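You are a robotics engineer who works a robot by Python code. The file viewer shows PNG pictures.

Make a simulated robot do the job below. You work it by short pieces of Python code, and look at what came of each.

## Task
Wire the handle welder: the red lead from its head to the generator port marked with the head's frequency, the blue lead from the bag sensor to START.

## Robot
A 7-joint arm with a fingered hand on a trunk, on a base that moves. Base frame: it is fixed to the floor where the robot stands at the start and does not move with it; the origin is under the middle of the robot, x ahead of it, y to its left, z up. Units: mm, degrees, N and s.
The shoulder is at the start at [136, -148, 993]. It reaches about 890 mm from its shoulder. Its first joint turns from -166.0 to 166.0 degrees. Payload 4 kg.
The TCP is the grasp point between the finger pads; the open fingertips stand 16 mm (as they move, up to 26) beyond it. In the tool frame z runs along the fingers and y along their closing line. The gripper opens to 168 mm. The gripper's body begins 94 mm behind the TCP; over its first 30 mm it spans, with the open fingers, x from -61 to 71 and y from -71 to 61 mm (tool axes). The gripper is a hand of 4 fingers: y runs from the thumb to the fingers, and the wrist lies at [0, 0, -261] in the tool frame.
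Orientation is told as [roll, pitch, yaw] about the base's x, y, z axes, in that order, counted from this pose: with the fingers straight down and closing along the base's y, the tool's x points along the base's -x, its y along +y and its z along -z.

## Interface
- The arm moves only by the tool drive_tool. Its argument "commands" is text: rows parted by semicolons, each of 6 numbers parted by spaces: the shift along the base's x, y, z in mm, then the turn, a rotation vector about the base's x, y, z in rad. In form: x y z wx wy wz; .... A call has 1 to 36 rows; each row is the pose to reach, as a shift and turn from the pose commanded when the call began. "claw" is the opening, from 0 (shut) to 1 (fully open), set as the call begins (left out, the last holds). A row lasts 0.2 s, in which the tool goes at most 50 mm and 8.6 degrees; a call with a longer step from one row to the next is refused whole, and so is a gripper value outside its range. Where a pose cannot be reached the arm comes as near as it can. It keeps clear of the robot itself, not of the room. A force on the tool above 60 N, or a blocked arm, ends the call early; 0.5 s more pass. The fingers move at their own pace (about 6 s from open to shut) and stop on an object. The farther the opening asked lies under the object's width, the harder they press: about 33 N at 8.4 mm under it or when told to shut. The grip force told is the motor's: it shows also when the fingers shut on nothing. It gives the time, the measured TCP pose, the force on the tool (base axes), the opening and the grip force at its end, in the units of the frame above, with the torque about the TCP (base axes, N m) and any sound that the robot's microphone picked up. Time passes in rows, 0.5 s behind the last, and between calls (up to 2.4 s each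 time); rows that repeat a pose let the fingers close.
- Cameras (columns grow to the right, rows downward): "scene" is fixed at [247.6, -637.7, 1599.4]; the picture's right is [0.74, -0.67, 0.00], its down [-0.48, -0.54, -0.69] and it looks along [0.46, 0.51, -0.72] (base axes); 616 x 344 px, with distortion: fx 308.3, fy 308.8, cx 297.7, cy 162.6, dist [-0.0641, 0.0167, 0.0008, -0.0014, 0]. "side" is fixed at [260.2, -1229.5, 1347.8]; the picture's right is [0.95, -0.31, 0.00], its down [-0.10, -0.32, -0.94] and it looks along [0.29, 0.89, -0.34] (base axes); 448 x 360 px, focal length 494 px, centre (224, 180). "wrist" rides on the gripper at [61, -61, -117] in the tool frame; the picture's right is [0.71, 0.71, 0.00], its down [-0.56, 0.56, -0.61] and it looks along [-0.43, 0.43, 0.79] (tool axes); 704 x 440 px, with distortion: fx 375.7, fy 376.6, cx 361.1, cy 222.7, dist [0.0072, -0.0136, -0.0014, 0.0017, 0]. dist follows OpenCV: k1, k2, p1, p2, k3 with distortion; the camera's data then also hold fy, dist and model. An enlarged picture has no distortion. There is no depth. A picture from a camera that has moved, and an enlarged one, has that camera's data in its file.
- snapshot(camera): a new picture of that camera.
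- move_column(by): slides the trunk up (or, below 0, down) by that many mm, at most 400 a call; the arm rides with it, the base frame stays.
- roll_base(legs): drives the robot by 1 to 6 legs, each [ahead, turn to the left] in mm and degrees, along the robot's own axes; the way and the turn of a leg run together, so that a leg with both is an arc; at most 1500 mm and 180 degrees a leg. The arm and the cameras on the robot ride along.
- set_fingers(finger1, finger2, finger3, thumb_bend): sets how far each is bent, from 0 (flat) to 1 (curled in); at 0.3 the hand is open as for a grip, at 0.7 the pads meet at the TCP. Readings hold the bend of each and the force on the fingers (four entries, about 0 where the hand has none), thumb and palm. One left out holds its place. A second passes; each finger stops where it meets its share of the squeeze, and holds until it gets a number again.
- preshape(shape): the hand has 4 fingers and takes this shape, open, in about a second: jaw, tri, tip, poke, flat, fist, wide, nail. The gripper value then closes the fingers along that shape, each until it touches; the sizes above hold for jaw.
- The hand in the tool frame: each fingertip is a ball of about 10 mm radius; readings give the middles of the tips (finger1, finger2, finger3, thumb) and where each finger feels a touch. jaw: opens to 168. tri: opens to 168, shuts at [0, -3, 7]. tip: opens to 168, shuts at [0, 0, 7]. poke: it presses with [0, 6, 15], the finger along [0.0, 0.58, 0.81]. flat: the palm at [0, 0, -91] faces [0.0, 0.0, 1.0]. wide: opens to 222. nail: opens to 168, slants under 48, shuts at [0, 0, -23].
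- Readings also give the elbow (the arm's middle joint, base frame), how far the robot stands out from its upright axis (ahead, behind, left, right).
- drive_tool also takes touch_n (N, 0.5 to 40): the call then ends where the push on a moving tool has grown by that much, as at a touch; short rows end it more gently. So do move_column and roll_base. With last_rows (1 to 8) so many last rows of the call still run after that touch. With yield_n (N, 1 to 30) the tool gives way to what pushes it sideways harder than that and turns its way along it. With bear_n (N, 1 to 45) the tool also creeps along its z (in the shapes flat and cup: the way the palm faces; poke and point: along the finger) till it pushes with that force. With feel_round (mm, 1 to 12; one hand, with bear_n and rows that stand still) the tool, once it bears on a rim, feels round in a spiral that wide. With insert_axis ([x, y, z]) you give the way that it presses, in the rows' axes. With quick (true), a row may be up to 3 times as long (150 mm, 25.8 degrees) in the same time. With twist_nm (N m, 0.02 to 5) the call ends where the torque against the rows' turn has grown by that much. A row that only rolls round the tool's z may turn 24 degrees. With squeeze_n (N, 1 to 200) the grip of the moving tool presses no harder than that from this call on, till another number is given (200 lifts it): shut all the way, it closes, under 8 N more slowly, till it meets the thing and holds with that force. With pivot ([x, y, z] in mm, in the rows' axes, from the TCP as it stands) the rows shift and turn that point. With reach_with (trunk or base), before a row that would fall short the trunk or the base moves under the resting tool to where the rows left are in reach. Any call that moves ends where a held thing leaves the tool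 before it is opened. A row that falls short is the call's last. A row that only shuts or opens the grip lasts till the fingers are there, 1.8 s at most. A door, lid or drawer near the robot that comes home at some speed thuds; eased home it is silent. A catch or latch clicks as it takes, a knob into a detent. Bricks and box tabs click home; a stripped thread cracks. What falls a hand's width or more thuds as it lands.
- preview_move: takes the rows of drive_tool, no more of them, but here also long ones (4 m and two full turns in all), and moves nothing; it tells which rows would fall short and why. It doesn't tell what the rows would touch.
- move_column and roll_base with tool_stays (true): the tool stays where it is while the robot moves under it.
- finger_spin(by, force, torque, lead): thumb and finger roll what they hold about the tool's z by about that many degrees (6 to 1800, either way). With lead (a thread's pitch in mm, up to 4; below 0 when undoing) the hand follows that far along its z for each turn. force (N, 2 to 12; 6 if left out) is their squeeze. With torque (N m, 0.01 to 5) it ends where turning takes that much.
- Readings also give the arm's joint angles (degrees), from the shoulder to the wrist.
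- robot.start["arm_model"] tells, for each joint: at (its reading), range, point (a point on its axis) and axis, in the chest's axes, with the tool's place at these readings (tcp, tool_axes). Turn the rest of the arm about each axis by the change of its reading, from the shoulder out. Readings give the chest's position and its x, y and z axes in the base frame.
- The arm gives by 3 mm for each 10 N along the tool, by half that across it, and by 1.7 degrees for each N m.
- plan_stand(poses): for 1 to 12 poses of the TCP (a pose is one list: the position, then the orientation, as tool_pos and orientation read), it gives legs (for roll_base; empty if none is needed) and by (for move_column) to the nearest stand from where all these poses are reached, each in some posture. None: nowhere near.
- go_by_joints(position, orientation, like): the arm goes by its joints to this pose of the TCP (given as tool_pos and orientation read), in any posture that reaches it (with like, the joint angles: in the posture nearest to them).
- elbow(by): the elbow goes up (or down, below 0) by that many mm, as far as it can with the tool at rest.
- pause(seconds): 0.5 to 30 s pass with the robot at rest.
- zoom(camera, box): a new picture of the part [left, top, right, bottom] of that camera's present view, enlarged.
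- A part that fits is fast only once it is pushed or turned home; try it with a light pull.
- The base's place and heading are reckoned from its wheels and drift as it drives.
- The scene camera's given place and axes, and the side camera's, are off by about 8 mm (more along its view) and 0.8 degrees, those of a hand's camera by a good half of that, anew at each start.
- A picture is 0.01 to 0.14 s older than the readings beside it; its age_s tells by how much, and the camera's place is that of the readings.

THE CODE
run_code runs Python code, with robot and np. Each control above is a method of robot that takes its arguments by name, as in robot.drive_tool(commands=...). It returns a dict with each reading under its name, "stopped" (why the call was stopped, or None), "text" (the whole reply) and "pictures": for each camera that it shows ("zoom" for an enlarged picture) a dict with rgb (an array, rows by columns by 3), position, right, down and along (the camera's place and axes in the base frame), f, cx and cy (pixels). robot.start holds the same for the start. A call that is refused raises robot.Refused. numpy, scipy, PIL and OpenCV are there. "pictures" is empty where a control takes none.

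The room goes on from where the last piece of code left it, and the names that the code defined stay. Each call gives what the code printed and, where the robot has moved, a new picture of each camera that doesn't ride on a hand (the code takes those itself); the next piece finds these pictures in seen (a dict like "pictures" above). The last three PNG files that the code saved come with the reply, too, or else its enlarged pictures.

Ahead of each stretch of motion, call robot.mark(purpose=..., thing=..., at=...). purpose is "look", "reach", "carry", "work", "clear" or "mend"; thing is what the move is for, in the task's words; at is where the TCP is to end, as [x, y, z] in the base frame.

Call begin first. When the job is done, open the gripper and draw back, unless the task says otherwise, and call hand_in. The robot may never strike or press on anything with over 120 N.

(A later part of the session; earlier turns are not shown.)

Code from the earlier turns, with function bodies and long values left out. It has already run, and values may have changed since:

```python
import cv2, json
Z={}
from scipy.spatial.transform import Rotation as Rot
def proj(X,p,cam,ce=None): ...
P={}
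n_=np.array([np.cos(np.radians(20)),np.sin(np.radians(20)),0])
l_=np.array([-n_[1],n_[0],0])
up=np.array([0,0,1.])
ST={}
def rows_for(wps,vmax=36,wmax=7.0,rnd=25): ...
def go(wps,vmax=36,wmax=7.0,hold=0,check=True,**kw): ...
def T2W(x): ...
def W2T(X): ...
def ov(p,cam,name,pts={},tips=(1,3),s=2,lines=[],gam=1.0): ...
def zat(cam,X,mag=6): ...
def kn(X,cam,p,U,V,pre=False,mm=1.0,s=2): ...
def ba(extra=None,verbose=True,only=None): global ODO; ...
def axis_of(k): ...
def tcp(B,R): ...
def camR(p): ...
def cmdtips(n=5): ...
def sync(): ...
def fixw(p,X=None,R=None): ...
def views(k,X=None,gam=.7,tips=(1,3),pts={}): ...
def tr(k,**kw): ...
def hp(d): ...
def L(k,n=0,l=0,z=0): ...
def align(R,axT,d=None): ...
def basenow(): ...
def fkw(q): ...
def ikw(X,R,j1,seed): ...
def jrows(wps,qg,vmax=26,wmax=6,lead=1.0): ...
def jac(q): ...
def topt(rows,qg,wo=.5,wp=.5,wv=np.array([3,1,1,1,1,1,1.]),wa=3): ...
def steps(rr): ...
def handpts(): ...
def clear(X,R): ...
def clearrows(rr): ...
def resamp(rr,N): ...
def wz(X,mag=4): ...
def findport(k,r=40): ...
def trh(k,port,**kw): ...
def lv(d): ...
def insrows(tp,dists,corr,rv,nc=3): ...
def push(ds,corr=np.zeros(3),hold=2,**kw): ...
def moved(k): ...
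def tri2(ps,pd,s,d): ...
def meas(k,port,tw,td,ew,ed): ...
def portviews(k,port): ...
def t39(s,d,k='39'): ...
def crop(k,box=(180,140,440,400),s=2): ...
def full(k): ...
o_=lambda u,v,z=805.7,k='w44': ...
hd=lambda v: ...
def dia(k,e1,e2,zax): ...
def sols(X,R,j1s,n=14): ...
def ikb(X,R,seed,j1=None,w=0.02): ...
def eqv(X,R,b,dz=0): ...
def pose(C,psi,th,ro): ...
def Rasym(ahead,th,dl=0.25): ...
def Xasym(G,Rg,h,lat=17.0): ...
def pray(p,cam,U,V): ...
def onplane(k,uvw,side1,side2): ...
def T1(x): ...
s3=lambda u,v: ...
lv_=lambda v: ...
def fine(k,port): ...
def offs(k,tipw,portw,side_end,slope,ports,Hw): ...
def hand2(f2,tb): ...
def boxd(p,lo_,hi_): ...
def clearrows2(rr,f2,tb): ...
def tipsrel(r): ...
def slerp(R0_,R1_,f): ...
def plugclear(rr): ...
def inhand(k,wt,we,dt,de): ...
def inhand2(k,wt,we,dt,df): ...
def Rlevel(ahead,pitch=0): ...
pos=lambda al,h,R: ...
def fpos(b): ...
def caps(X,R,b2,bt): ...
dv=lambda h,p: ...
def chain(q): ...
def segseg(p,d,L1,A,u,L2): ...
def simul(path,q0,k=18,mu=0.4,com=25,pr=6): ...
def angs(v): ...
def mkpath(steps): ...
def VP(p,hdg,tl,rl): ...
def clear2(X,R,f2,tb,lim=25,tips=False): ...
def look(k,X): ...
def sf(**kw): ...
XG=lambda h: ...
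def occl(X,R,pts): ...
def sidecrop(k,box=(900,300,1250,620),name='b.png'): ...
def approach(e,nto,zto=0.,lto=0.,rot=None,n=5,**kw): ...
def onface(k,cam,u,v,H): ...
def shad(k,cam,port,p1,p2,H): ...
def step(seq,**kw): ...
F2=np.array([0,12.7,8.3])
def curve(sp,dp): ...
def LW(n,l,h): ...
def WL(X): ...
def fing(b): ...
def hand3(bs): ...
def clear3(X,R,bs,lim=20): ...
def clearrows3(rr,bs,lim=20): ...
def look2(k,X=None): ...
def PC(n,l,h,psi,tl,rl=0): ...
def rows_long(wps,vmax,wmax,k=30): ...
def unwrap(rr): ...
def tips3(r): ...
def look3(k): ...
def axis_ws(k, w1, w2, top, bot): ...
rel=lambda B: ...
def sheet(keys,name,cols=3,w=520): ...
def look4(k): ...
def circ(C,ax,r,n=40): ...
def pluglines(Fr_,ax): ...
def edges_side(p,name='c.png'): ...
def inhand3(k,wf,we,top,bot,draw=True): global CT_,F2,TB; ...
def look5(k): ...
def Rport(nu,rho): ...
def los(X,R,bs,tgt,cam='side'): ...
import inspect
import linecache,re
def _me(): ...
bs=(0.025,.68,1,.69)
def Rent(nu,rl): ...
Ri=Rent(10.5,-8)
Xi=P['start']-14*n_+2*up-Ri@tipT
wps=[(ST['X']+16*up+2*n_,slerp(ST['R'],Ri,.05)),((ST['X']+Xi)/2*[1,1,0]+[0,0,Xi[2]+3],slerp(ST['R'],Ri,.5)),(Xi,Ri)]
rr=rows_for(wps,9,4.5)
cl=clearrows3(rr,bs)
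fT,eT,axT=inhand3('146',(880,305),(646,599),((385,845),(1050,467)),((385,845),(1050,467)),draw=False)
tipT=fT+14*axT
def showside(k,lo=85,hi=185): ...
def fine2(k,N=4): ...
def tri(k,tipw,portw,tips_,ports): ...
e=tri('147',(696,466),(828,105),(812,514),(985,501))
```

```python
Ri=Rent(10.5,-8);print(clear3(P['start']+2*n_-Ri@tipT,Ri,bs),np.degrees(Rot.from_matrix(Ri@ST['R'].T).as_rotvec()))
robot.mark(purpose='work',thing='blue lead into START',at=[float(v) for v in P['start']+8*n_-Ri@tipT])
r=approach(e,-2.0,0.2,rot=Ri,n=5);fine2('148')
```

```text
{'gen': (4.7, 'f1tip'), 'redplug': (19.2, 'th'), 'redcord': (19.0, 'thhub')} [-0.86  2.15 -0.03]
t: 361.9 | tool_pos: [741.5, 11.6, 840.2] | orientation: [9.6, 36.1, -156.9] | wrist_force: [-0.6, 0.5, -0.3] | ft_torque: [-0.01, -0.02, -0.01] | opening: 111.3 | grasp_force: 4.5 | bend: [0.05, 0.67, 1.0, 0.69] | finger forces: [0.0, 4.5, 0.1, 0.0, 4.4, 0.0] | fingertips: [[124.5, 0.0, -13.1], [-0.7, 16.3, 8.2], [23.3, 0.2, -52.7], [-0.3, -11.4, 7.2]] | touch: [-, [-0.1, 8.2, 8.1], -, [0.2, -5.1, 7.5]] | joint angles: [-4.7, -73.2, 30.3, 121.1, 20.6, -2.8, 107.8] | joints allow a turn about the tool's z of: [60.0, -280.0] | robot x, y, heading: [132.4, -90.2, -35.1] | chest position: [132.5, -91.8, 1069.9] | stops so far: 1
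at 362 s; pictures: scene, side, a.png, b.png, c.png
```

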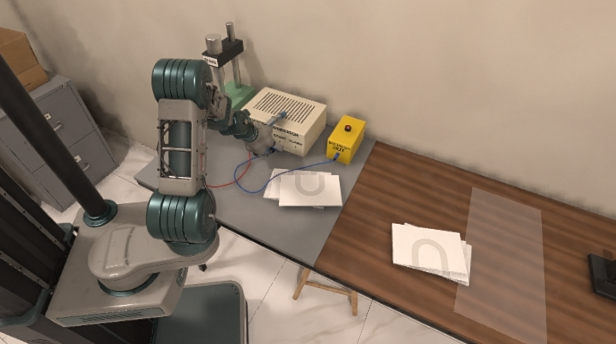

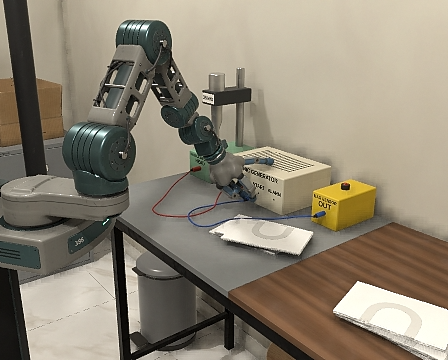

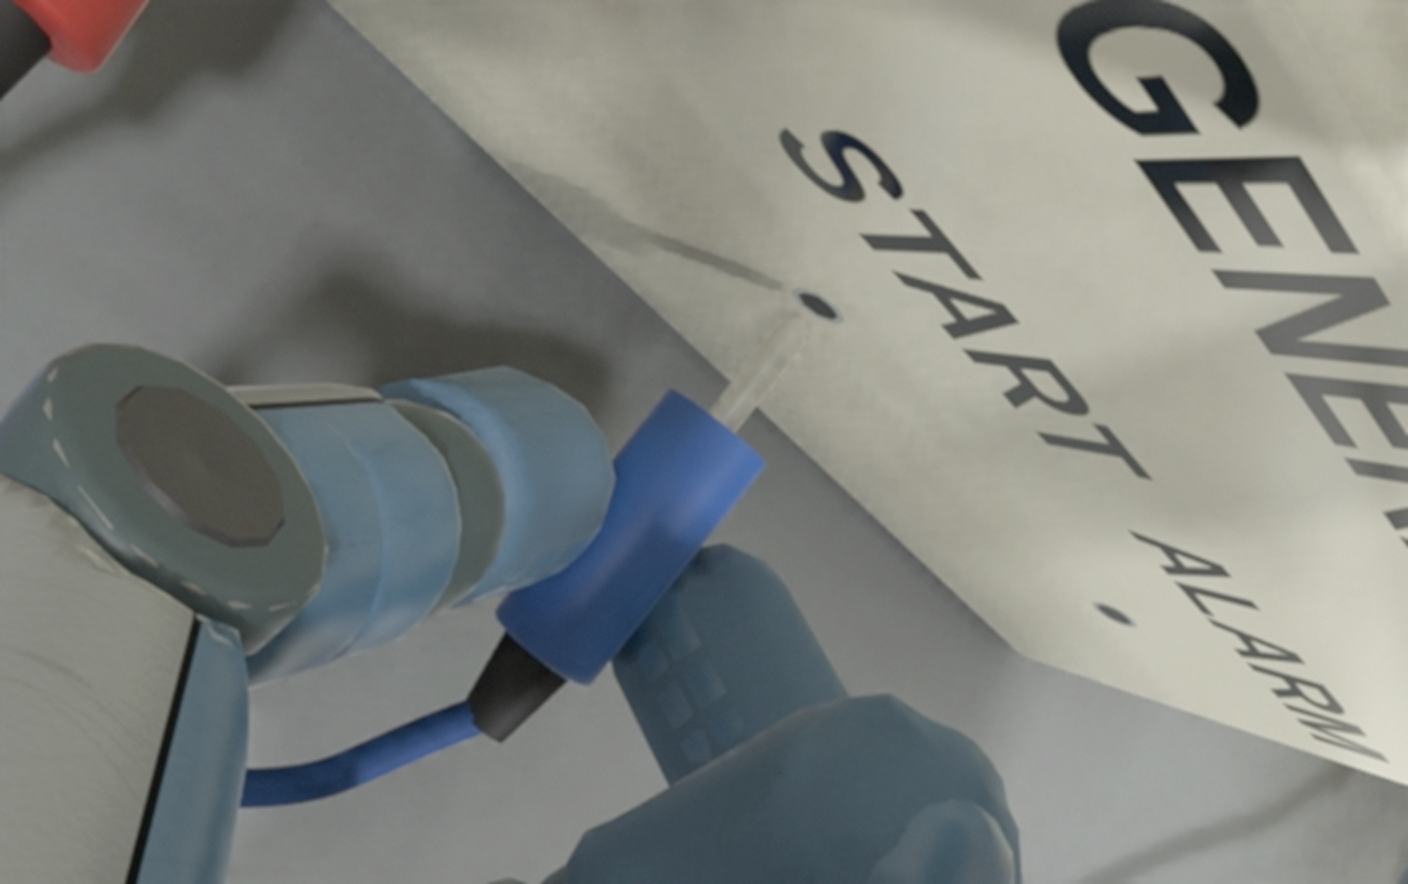

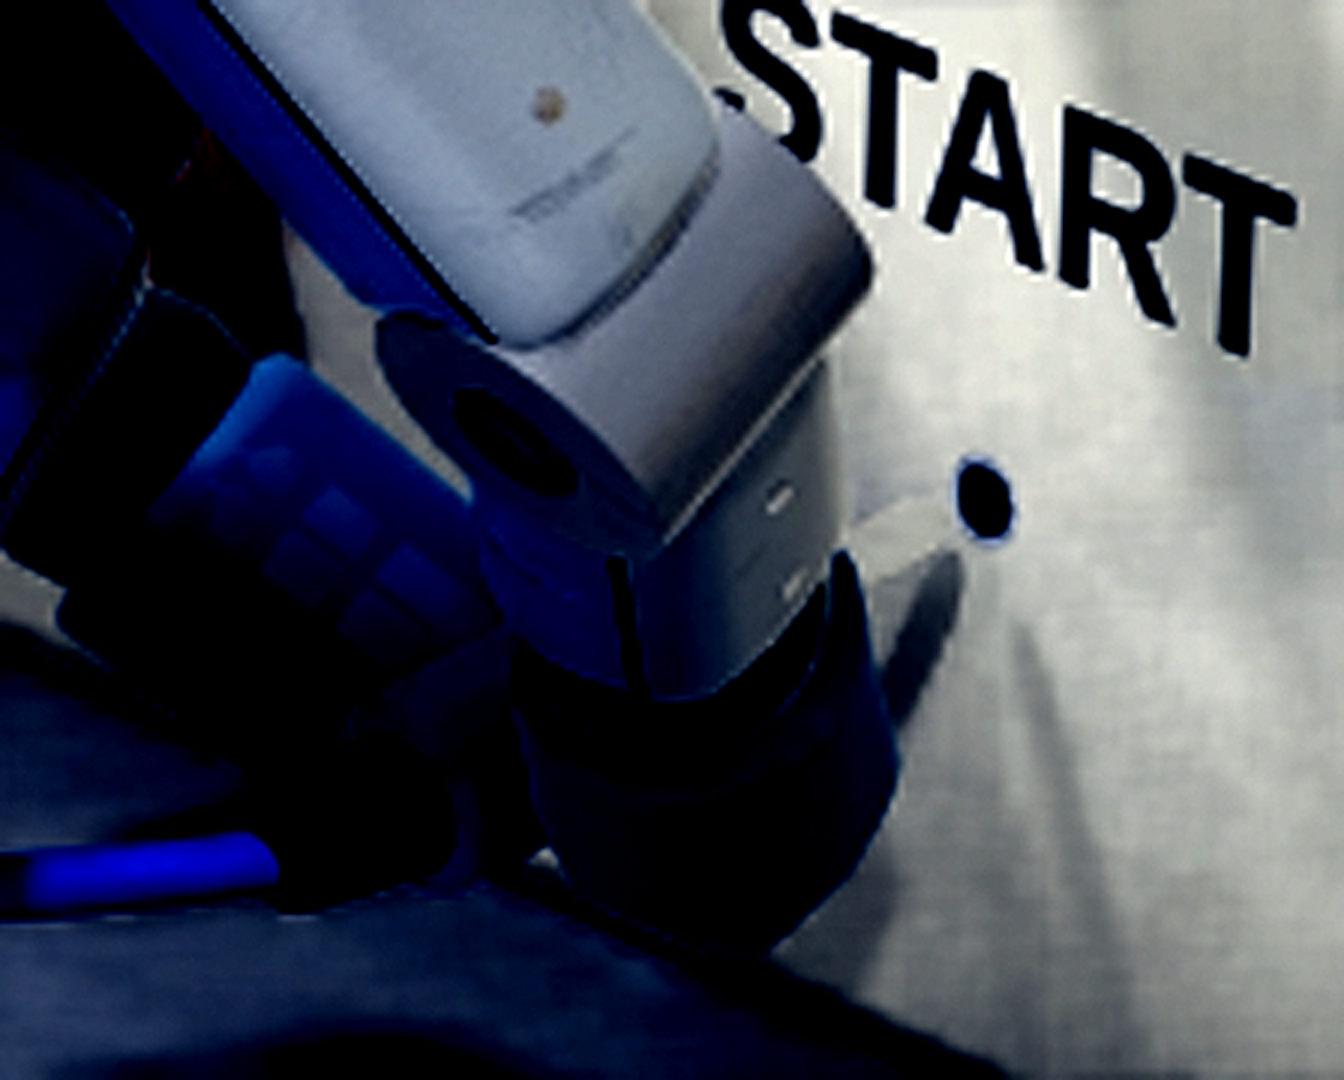

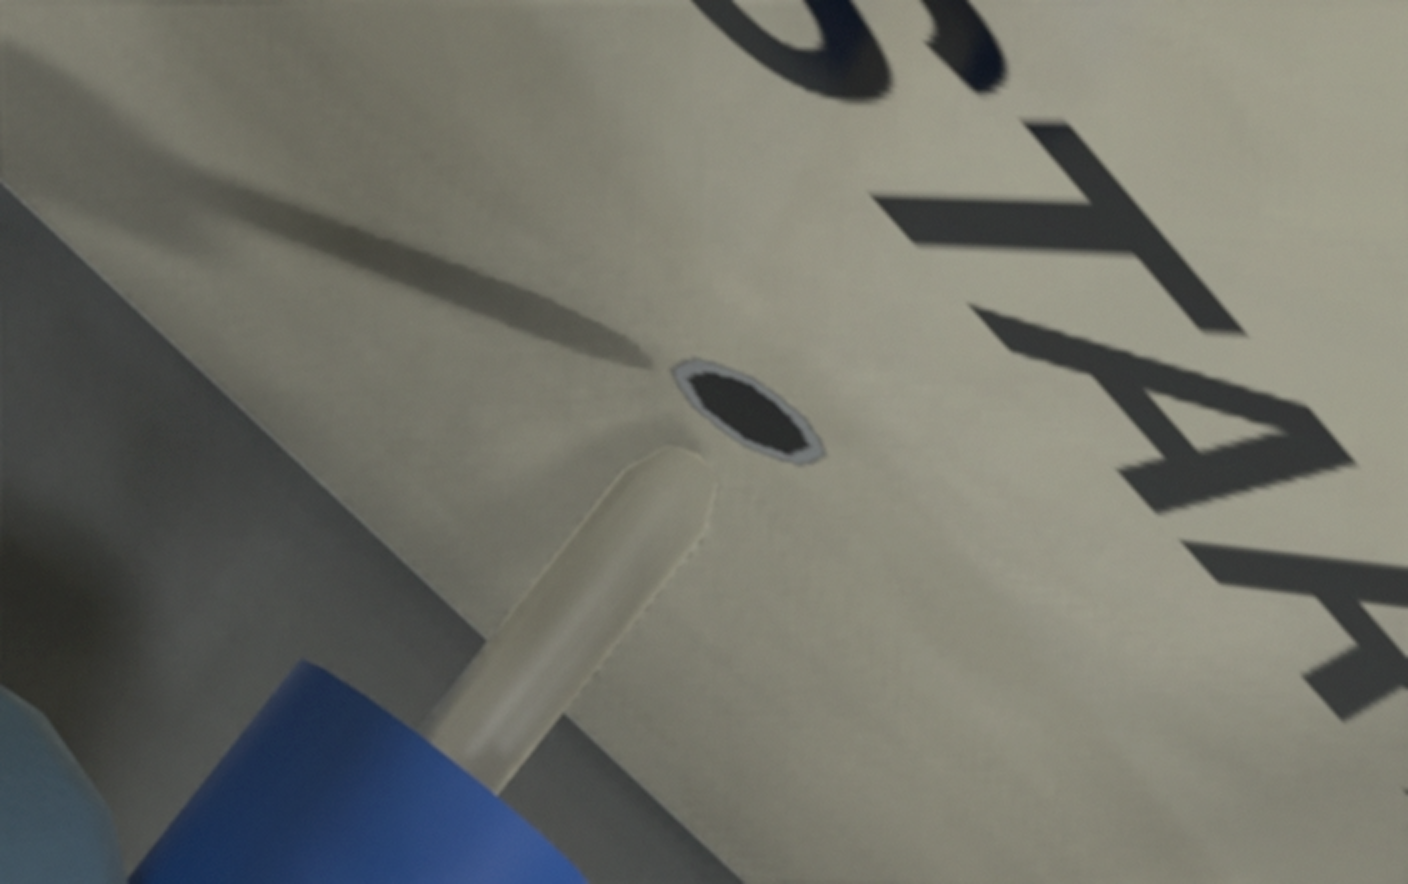

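```python
e=tri('148',(696,466),(748,411),(950,512),(985,501))
offs('148',(696,466),(748,411),(950,512),-0.30,(985,501),P['start']+n_+1.5*l_)
# side: shift of the boot and hand between the two pictures
g=lambda k:np.asarray(Z['d'+k]['rgb'],'float32')
for box in ((35,245,110,315),(130,230,255,325)):
    T_=g('147')[box[1]:box[3],box[0]:box[2]];m=cv2.matchTemplate(cv2.resize(g('148'),None,fx=3,fy=3),cv2.resize(T_,None,fx=3,fy=3),cv2.TM_CCOEFF_NORMED);_,v,_,loc=cv2.minMaxLoc(m);print(round(v,2),np.array(loc)-3*np.array(box[:2]))
print([np.round(proj(np.array(Z['w'+k]['X'])+np.array(Z['w'+k]['R'])@p_,Z['d147'],'side')*3) for p_ in (eT,F2,tipT) for k in ('147','148')])
```

```text
tri [-2.57  0.36 -0.27] res [0.06, 0.06]
wrist perp -0.49 [-0.81  0.58] side perp 0.05 [-0.46 -0.89] => tip n,l,z [-2.63  0.41 -0.27]
0.94 [127 -22]
0.72 [130 -19]
[array([149., 891.]), array([297., 849.]), array([540., 770.]), array([689., 739.]), array([817., 511.]), array([963., 504.])]
at 362 s; pictures: none, as the robot has not moved
```

```python
r=step([(0.8,-0.4,0.3),(1.8,-0.55,0.45),(3,-0.55,0.5),(4.2,-0.55,0.65),(5.1,-0.55,0.8)]);fine2('149')
```

```text
t: 363.1 | tool_pos: [746.5, 13.8, 840.9] | orientation: [9.6, 36.0, -156.9] | wrist_force: [0.3, 0.1, 0.2] | ft_torque: [0.02, -0.02, 0.02] | opening: 111.3 | grasp_force: 4.6 | bend: [0.05, 0.67, 1.0, 0.69] | finger forces: [0.1, 4.4, 0.0, 0.0, 4.4, 0.0] | fingertips: [[124.5, 0.0, -13.1], [-0.7, 16.3, 8.2], [23.3, 0.2, -52.7], [-0.3, -11.4, 7.2]] | touch: [-, [0.5, 7.4, 7.6], -, [0.2, -5.4, 8.2]] | joint angles: [-4.9, -72.5, 30.6, 120.2, 20.3, -2.5, 107.3] | joints allow a turn about the tool's z of: [60.0, -270.0] | robot x, y, heading: [132.4, -90.2, -35.1] | chest position: [132.4, -91.7, 1069.9] | stops so far: 1
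at 363 s; pictures: scene, side, a.png, b.png, c.png
```

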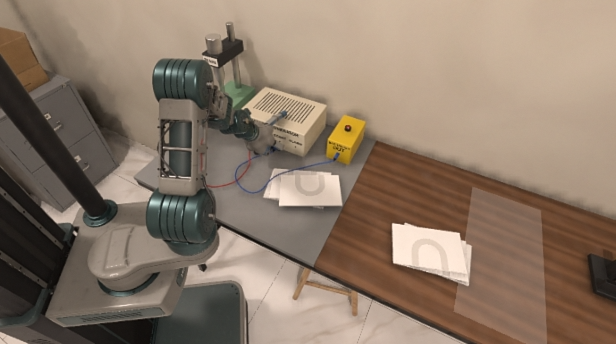

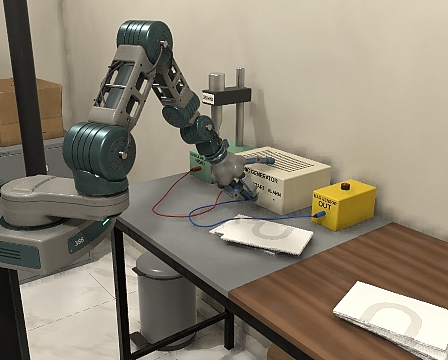

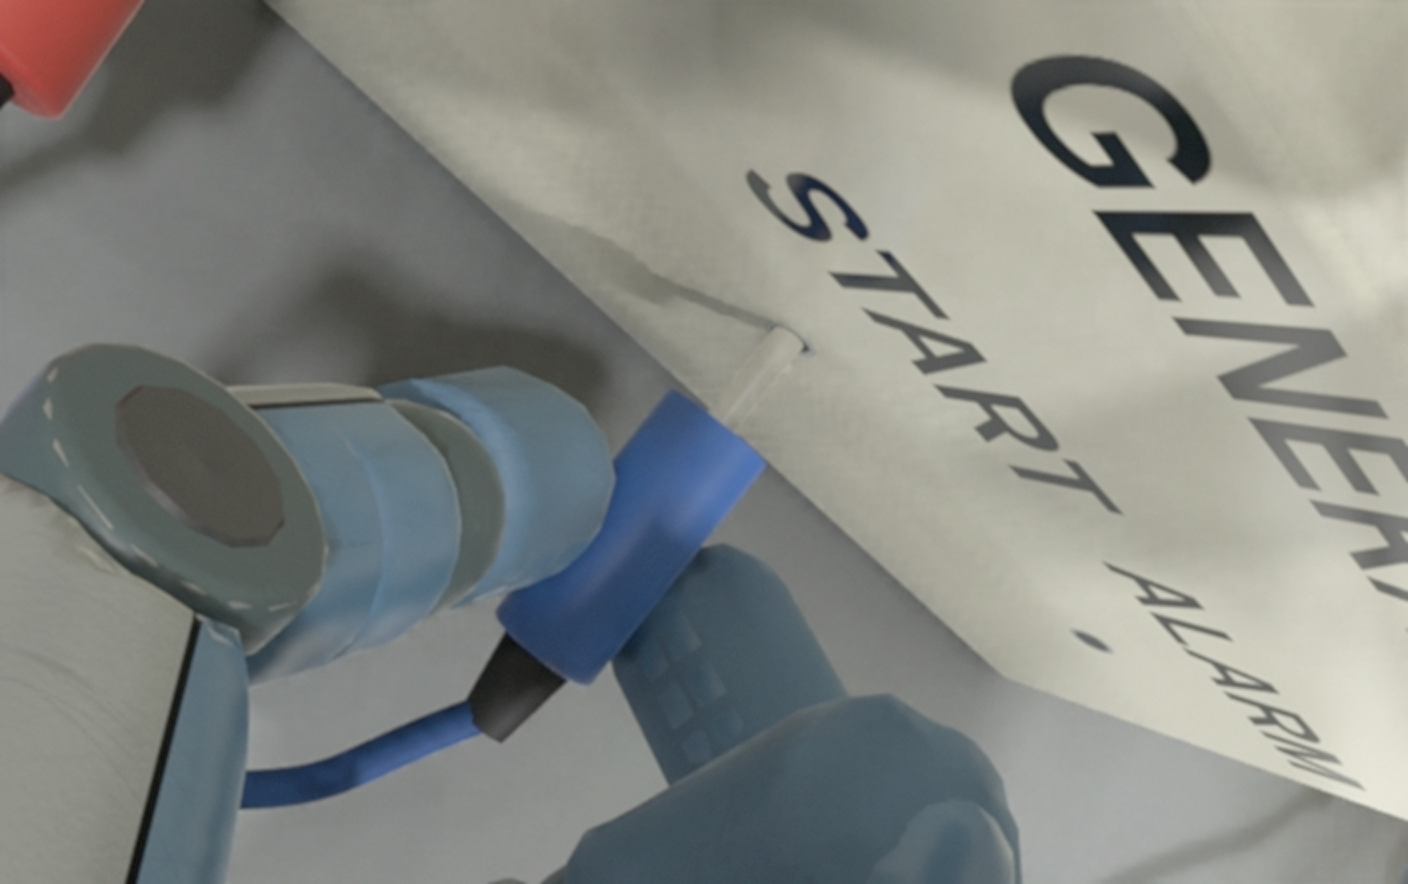

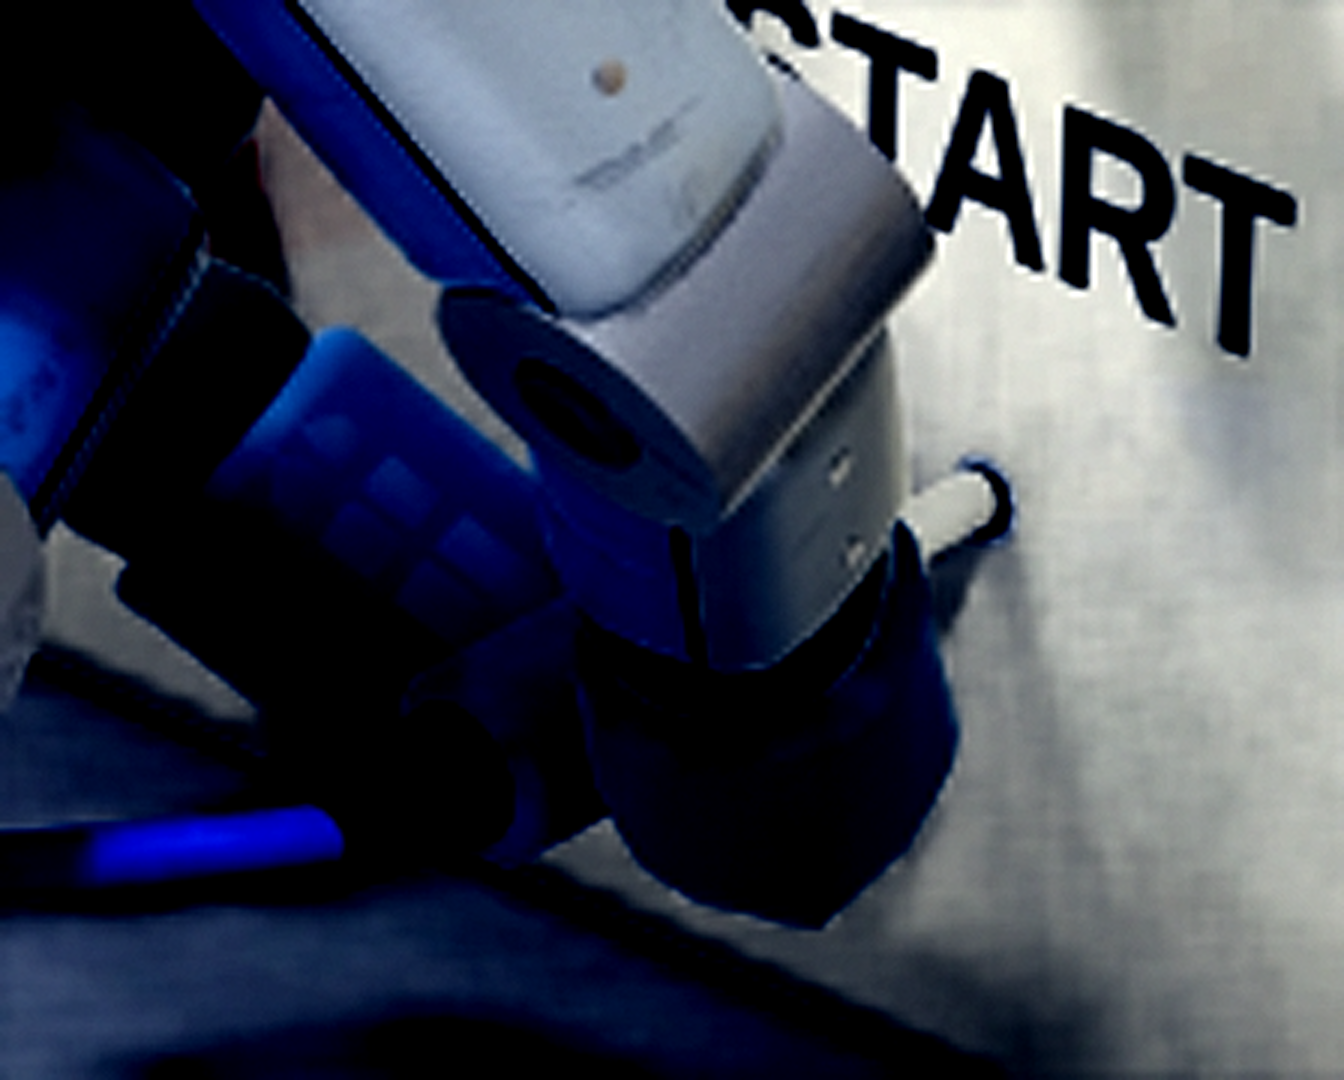

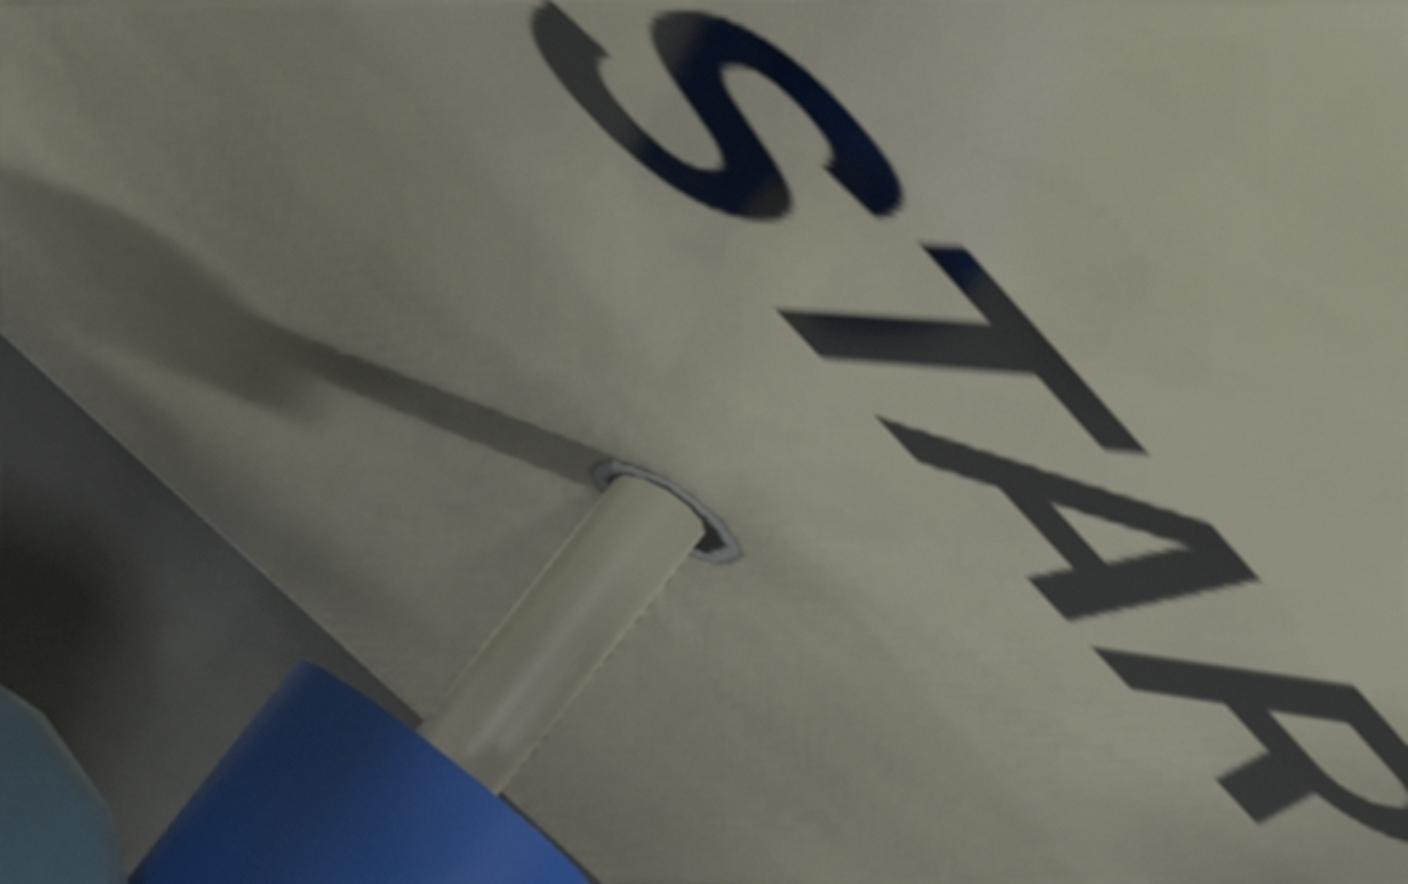

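```python
r=step([(1.0,-0.1,0.4),(1.6,-0.2,1.5),(2.1,-0.2,3.0),(2.6,-0.2,4.5),(3.2,-0.2,5.6),(4.2,-0.2,6.0),(5.0,-0.2,6.0),(5.0,-0.2,6.0)]);fine2('150');ov({**Z['d150'],'rgb':Z['d150']['rgb'].astype('uint8')},'side','b.png',tips=(),s=3,gam=.7,lines=[[P['start'],P['start']-60*n_]])
```

```text
t: 364.8 | tool_pos: [748.4, 14.3, 846.3] | orientation: [9.5, 35.9, -156.9] | wrist_force: [-3.6, -0.9, 0.1] | ft_torque: [0.01, 0.06, 0.02] | opening: 111.3 | grasp_force: 4.9 | bend: [0.05, 0.67, 1.0, 0.69] | finger forces: [0.0, 4.5, 0.0, 0.1, 5.1, 0.1] | fingertips: [[124.5, 0.0, -13.1], [-0.7, 16.3, 8.2], [23.3, 0.2, -52.7], [-0.3, -11.4, 7.2]] | touch: [-, [0.4, 7.9, 8.7], -, [-0.1, -4.8, 8.0]] | joint angles: [-5.1, -71.8, 30.0, 119.2, 20.0, -0.9, 106.3] | joints allow a turn about the tool's z of: [60.0, -270.0] | robot x, y, heading: [132.4, -90.2, -35.1] | chest position: [132.1, -91.8, 1069.9] | stops so far: 1
at 365 s; pictures: scene, side, a.png, c.png, b.png
```

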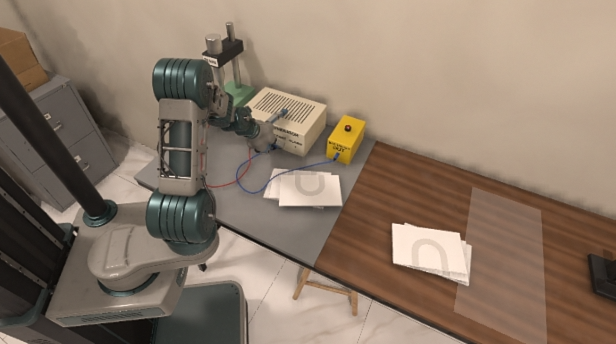

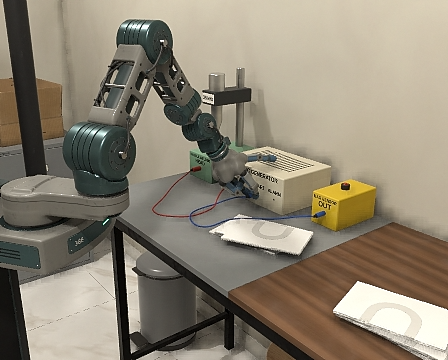

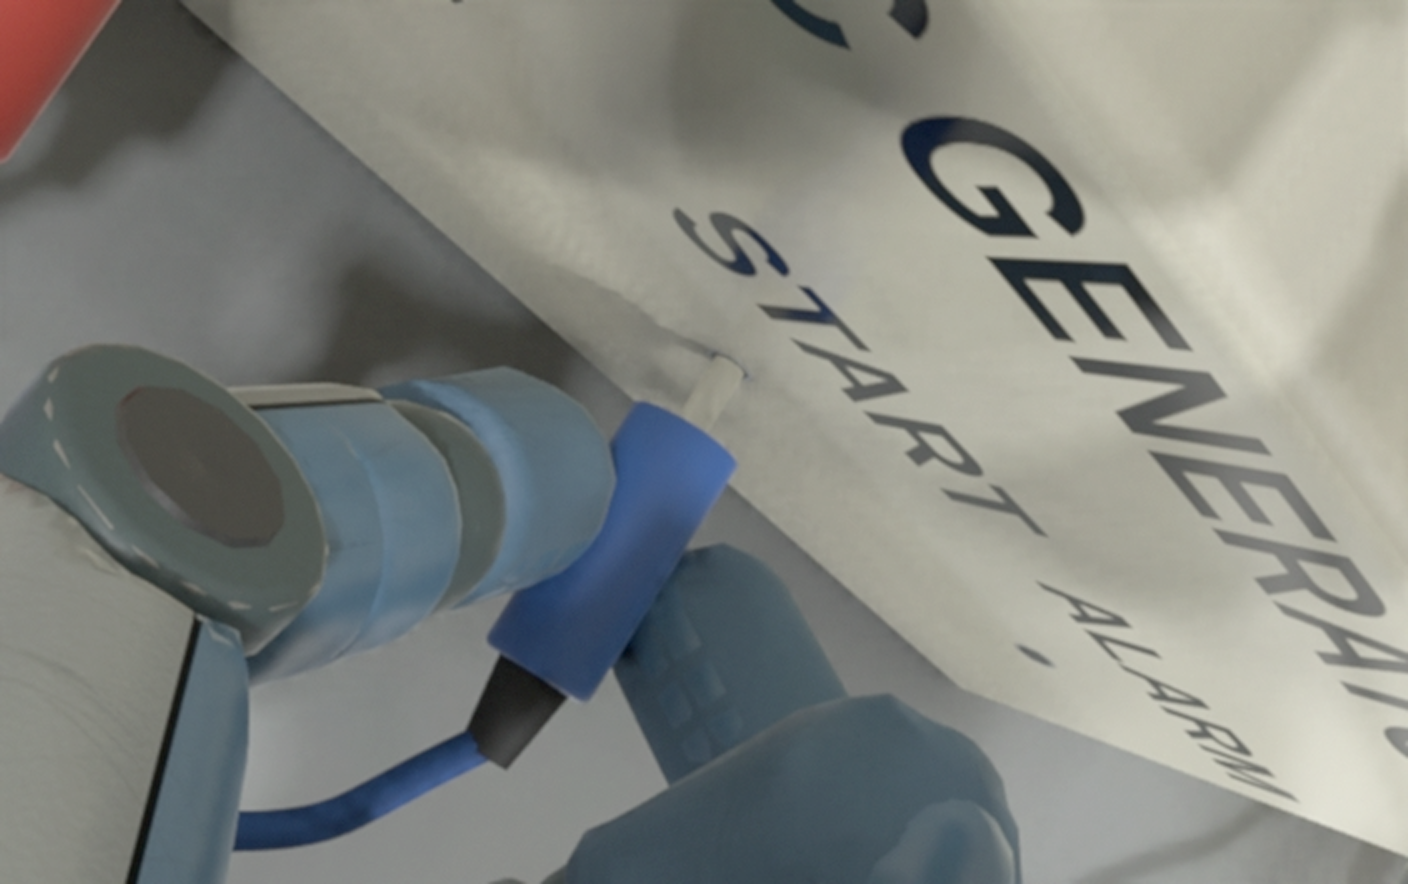

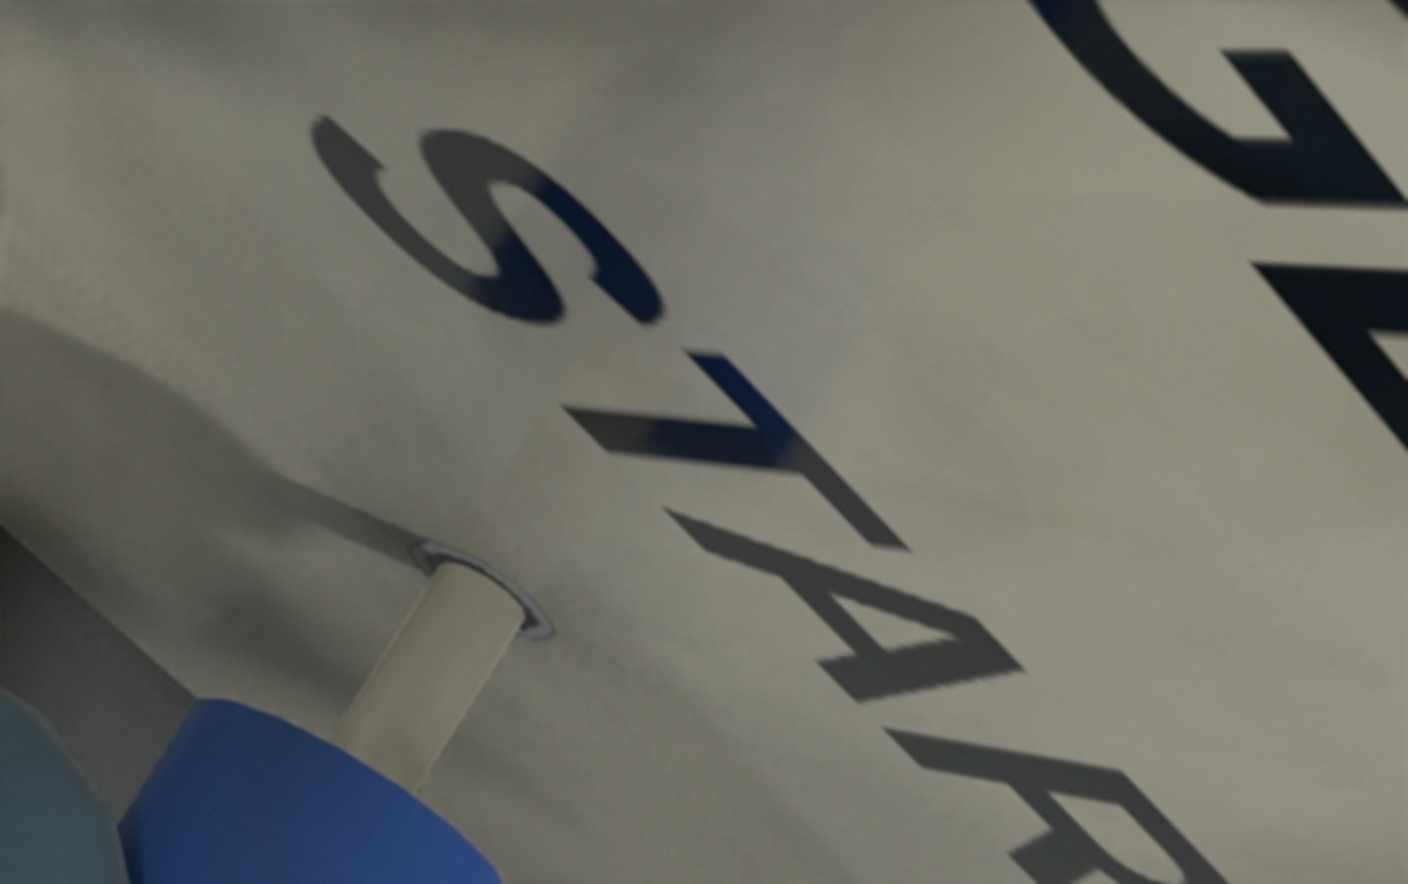

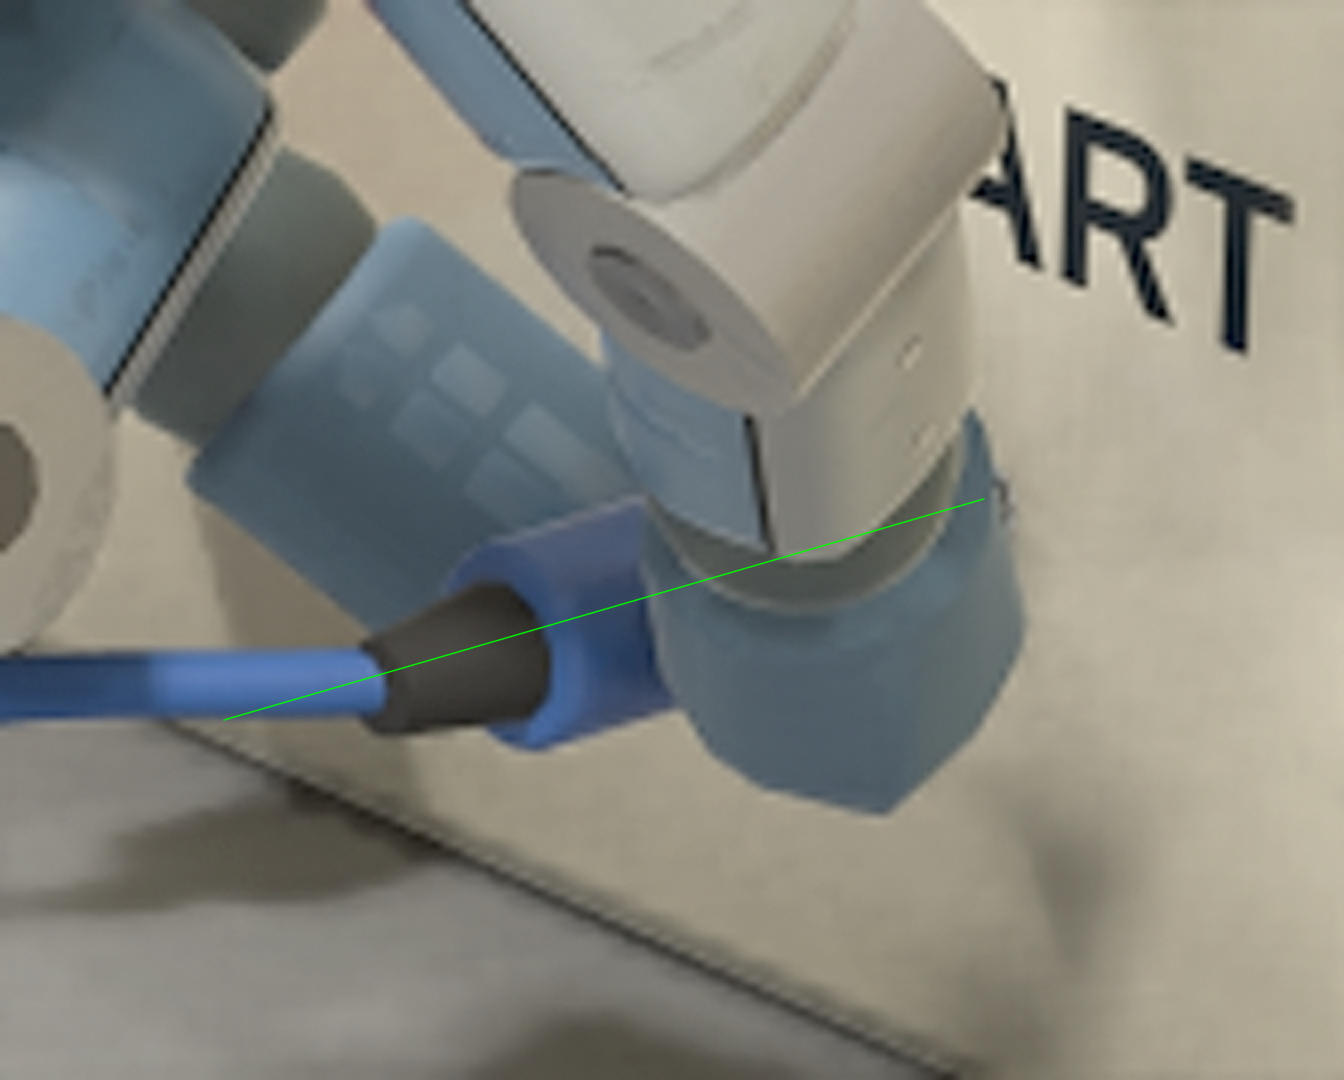

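```python
def portrel(k,pw,ps,portw,ports=(985,501),pr=True):
    Hw=P['start']+n_+1.5*l_;A=np.zeros((3,3));b=np.zeros(3)
    for pic,cam,tp,pp in ((Z['w'+k],'wrist',pw,portw),(Z['d'+k],'side',s3(*ps),s3(*ports))):
        o,dt=pray(pic,cam,*tp);o2,dp=pray(pic,cam,*pp);Hh=o2+dp*((Hw-o2)@dp);o=o-Hh;M_=np.eye(3)-np.outer(dt,dt);A+=M_;b+=M_@o
        if cam=='wrist': Hwr=Hh
    X_=np.linalg.solve(A,b);L=lambda X_:np.round([X_@n_,X_@l_,X_[2]],1)
    ft=np.array(ST['r']['fingertips']);o=pray(Z['w'+k],'wrist',*pw)[0];Rm=ST['R']
    print('point',L(X_),'depth %.1f'%(53.5+X_@n_),'pads',[L(o+Rm@(ft[i]-[61,-61,-117])-Hwr) for i in (1,3)],'port seen',np.round(WL(Hwr),1));return L(X_)
portrel('150',(488,749),(381,686),(729,367))
portrel('149',(485,721),(334,838),(789,340))
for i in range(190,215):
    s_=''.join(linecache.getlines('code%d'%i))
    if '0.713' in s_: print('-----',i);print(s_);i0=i
```

```text
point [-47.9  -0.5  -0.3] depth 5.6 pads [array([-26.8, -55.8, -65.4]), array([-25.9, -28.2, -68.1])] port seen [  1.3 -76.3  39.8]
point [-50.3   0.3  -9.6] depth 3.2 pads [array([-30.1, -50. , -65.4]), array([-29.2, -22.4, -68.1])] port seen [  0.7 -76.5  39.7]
at 365 s; pictures: none, as the robot has not moved
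```

```python
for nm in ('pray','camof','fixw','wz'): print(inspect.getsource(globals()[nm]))
o=pray(Z['w150'],'wrist',488,749)[0];print(o,T2W([61,-61,-117]),ST['X'],ST['r']['tool_pos'],ST['r']['fingertips'])
print([np.round(WL(T2W(ST['r']['fingertips'][i])),1) for i in (1,3)])
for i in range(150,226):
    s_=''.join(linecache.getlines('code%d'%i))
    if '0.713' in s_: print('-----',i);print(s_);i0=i
```

```text
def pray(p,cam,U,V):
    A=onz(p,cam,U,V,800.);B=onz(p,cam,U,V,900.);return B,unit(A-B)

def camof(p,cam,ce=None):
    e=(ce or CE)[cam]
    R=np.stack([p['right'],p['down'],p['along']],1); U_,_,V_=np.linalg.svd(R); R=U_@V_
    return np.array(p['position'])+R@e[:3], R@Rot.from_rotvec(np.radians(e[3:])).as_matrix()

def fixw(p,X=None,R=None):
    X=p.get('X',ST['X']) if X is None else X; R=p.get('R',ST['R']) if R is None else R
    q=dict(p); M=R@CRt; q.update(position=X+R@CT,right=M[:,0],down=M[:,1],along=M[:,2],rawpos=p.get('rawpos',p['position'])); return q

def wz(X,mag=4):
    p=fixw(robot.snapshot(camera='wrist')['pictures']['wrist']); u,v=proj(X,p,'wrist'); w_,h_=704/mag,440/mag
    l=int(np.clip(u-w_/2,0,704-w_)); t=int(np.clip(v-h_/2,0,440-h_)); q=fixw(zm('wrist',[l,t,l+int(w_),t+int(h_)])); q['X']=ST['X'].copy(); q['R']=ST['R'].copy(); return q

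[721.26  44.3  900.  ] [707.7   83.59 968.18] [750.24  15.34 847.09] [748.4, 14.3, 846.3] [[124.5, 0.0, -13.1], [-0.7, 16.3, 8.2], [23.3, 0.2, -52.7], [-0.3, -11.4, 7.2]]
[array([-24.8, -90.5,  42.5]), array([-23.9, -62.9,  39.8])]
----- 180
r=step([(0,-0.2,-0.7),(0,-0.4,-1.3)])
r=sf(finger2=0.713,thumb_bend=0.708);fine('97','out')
at 365 s; pictures: none, as the robot has not moved
```

```python
r=step([(1,0.3,0),(2.1,0.6,-0.1),(3.2,0.8,-0.1),(4.3,1.0,-0.1),(5.4,1.1,-0.1),(6.2,1.2,-0.1),(6.2,1.2,-0.1)],touch_n=8)
def fine3(k):
    fine2(k,2);ov({**Z['d'+k],'rgb':Z['d'+k]['rgb'].astype('uint8')},'side','b.png',tips=(),s=3,gam=.7,lines=[[P['start'],P['start']-60*n_]])
    Z['f'+k]=wz(P['start']-5*n_,6);ov(Z['f'+k],'wrist','c.png',tips=(),gam=.8)
fine3('151');print(lv(np.array(ST['r']['tool_pos'])-ST['X']))
```

```text
t: 366.5 | tool_pos: [754.6, 18.1, 848.4] | orientation: [9.5, 36.0, -156.9] | wrist_force: [-4.3, -2.3, 0.1] | ft_torque: [0.0, 0.02, 0.0] | opening: 111.2 | grasp_force: 5.1 | bend: [0.05, 0.67, 1.0, 0.69] | finger forces: [0.0, 5.0, 0.0, 0.0, 4.4, 0.1] | fingertips: [[124.5, 0.0, -13.1], [-0.7, 16.3, 8.2], [23.3, 0.2, -52.7], [-0.3, -11.4, 7.2]] | touch: [-, [-1.0, 8.3, 9.3], -, [-0.8, -4.9, 8.0]] | joint angles: [-5.7, -71.0, 30.6, 117.9, 19.9, -0.4, 105.9] | joints allow a turn about the tool's z of: [60.0, -270.0] | robot x, y, heading: [132.4, -90.2, -35.1] | chest position: [132.0, -91.9, 1070.0] | stops so far: 1
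[-1.19 -0.06  1.45]
at 367 s; pictures: scene, side, a.png, b.png, c.png
```

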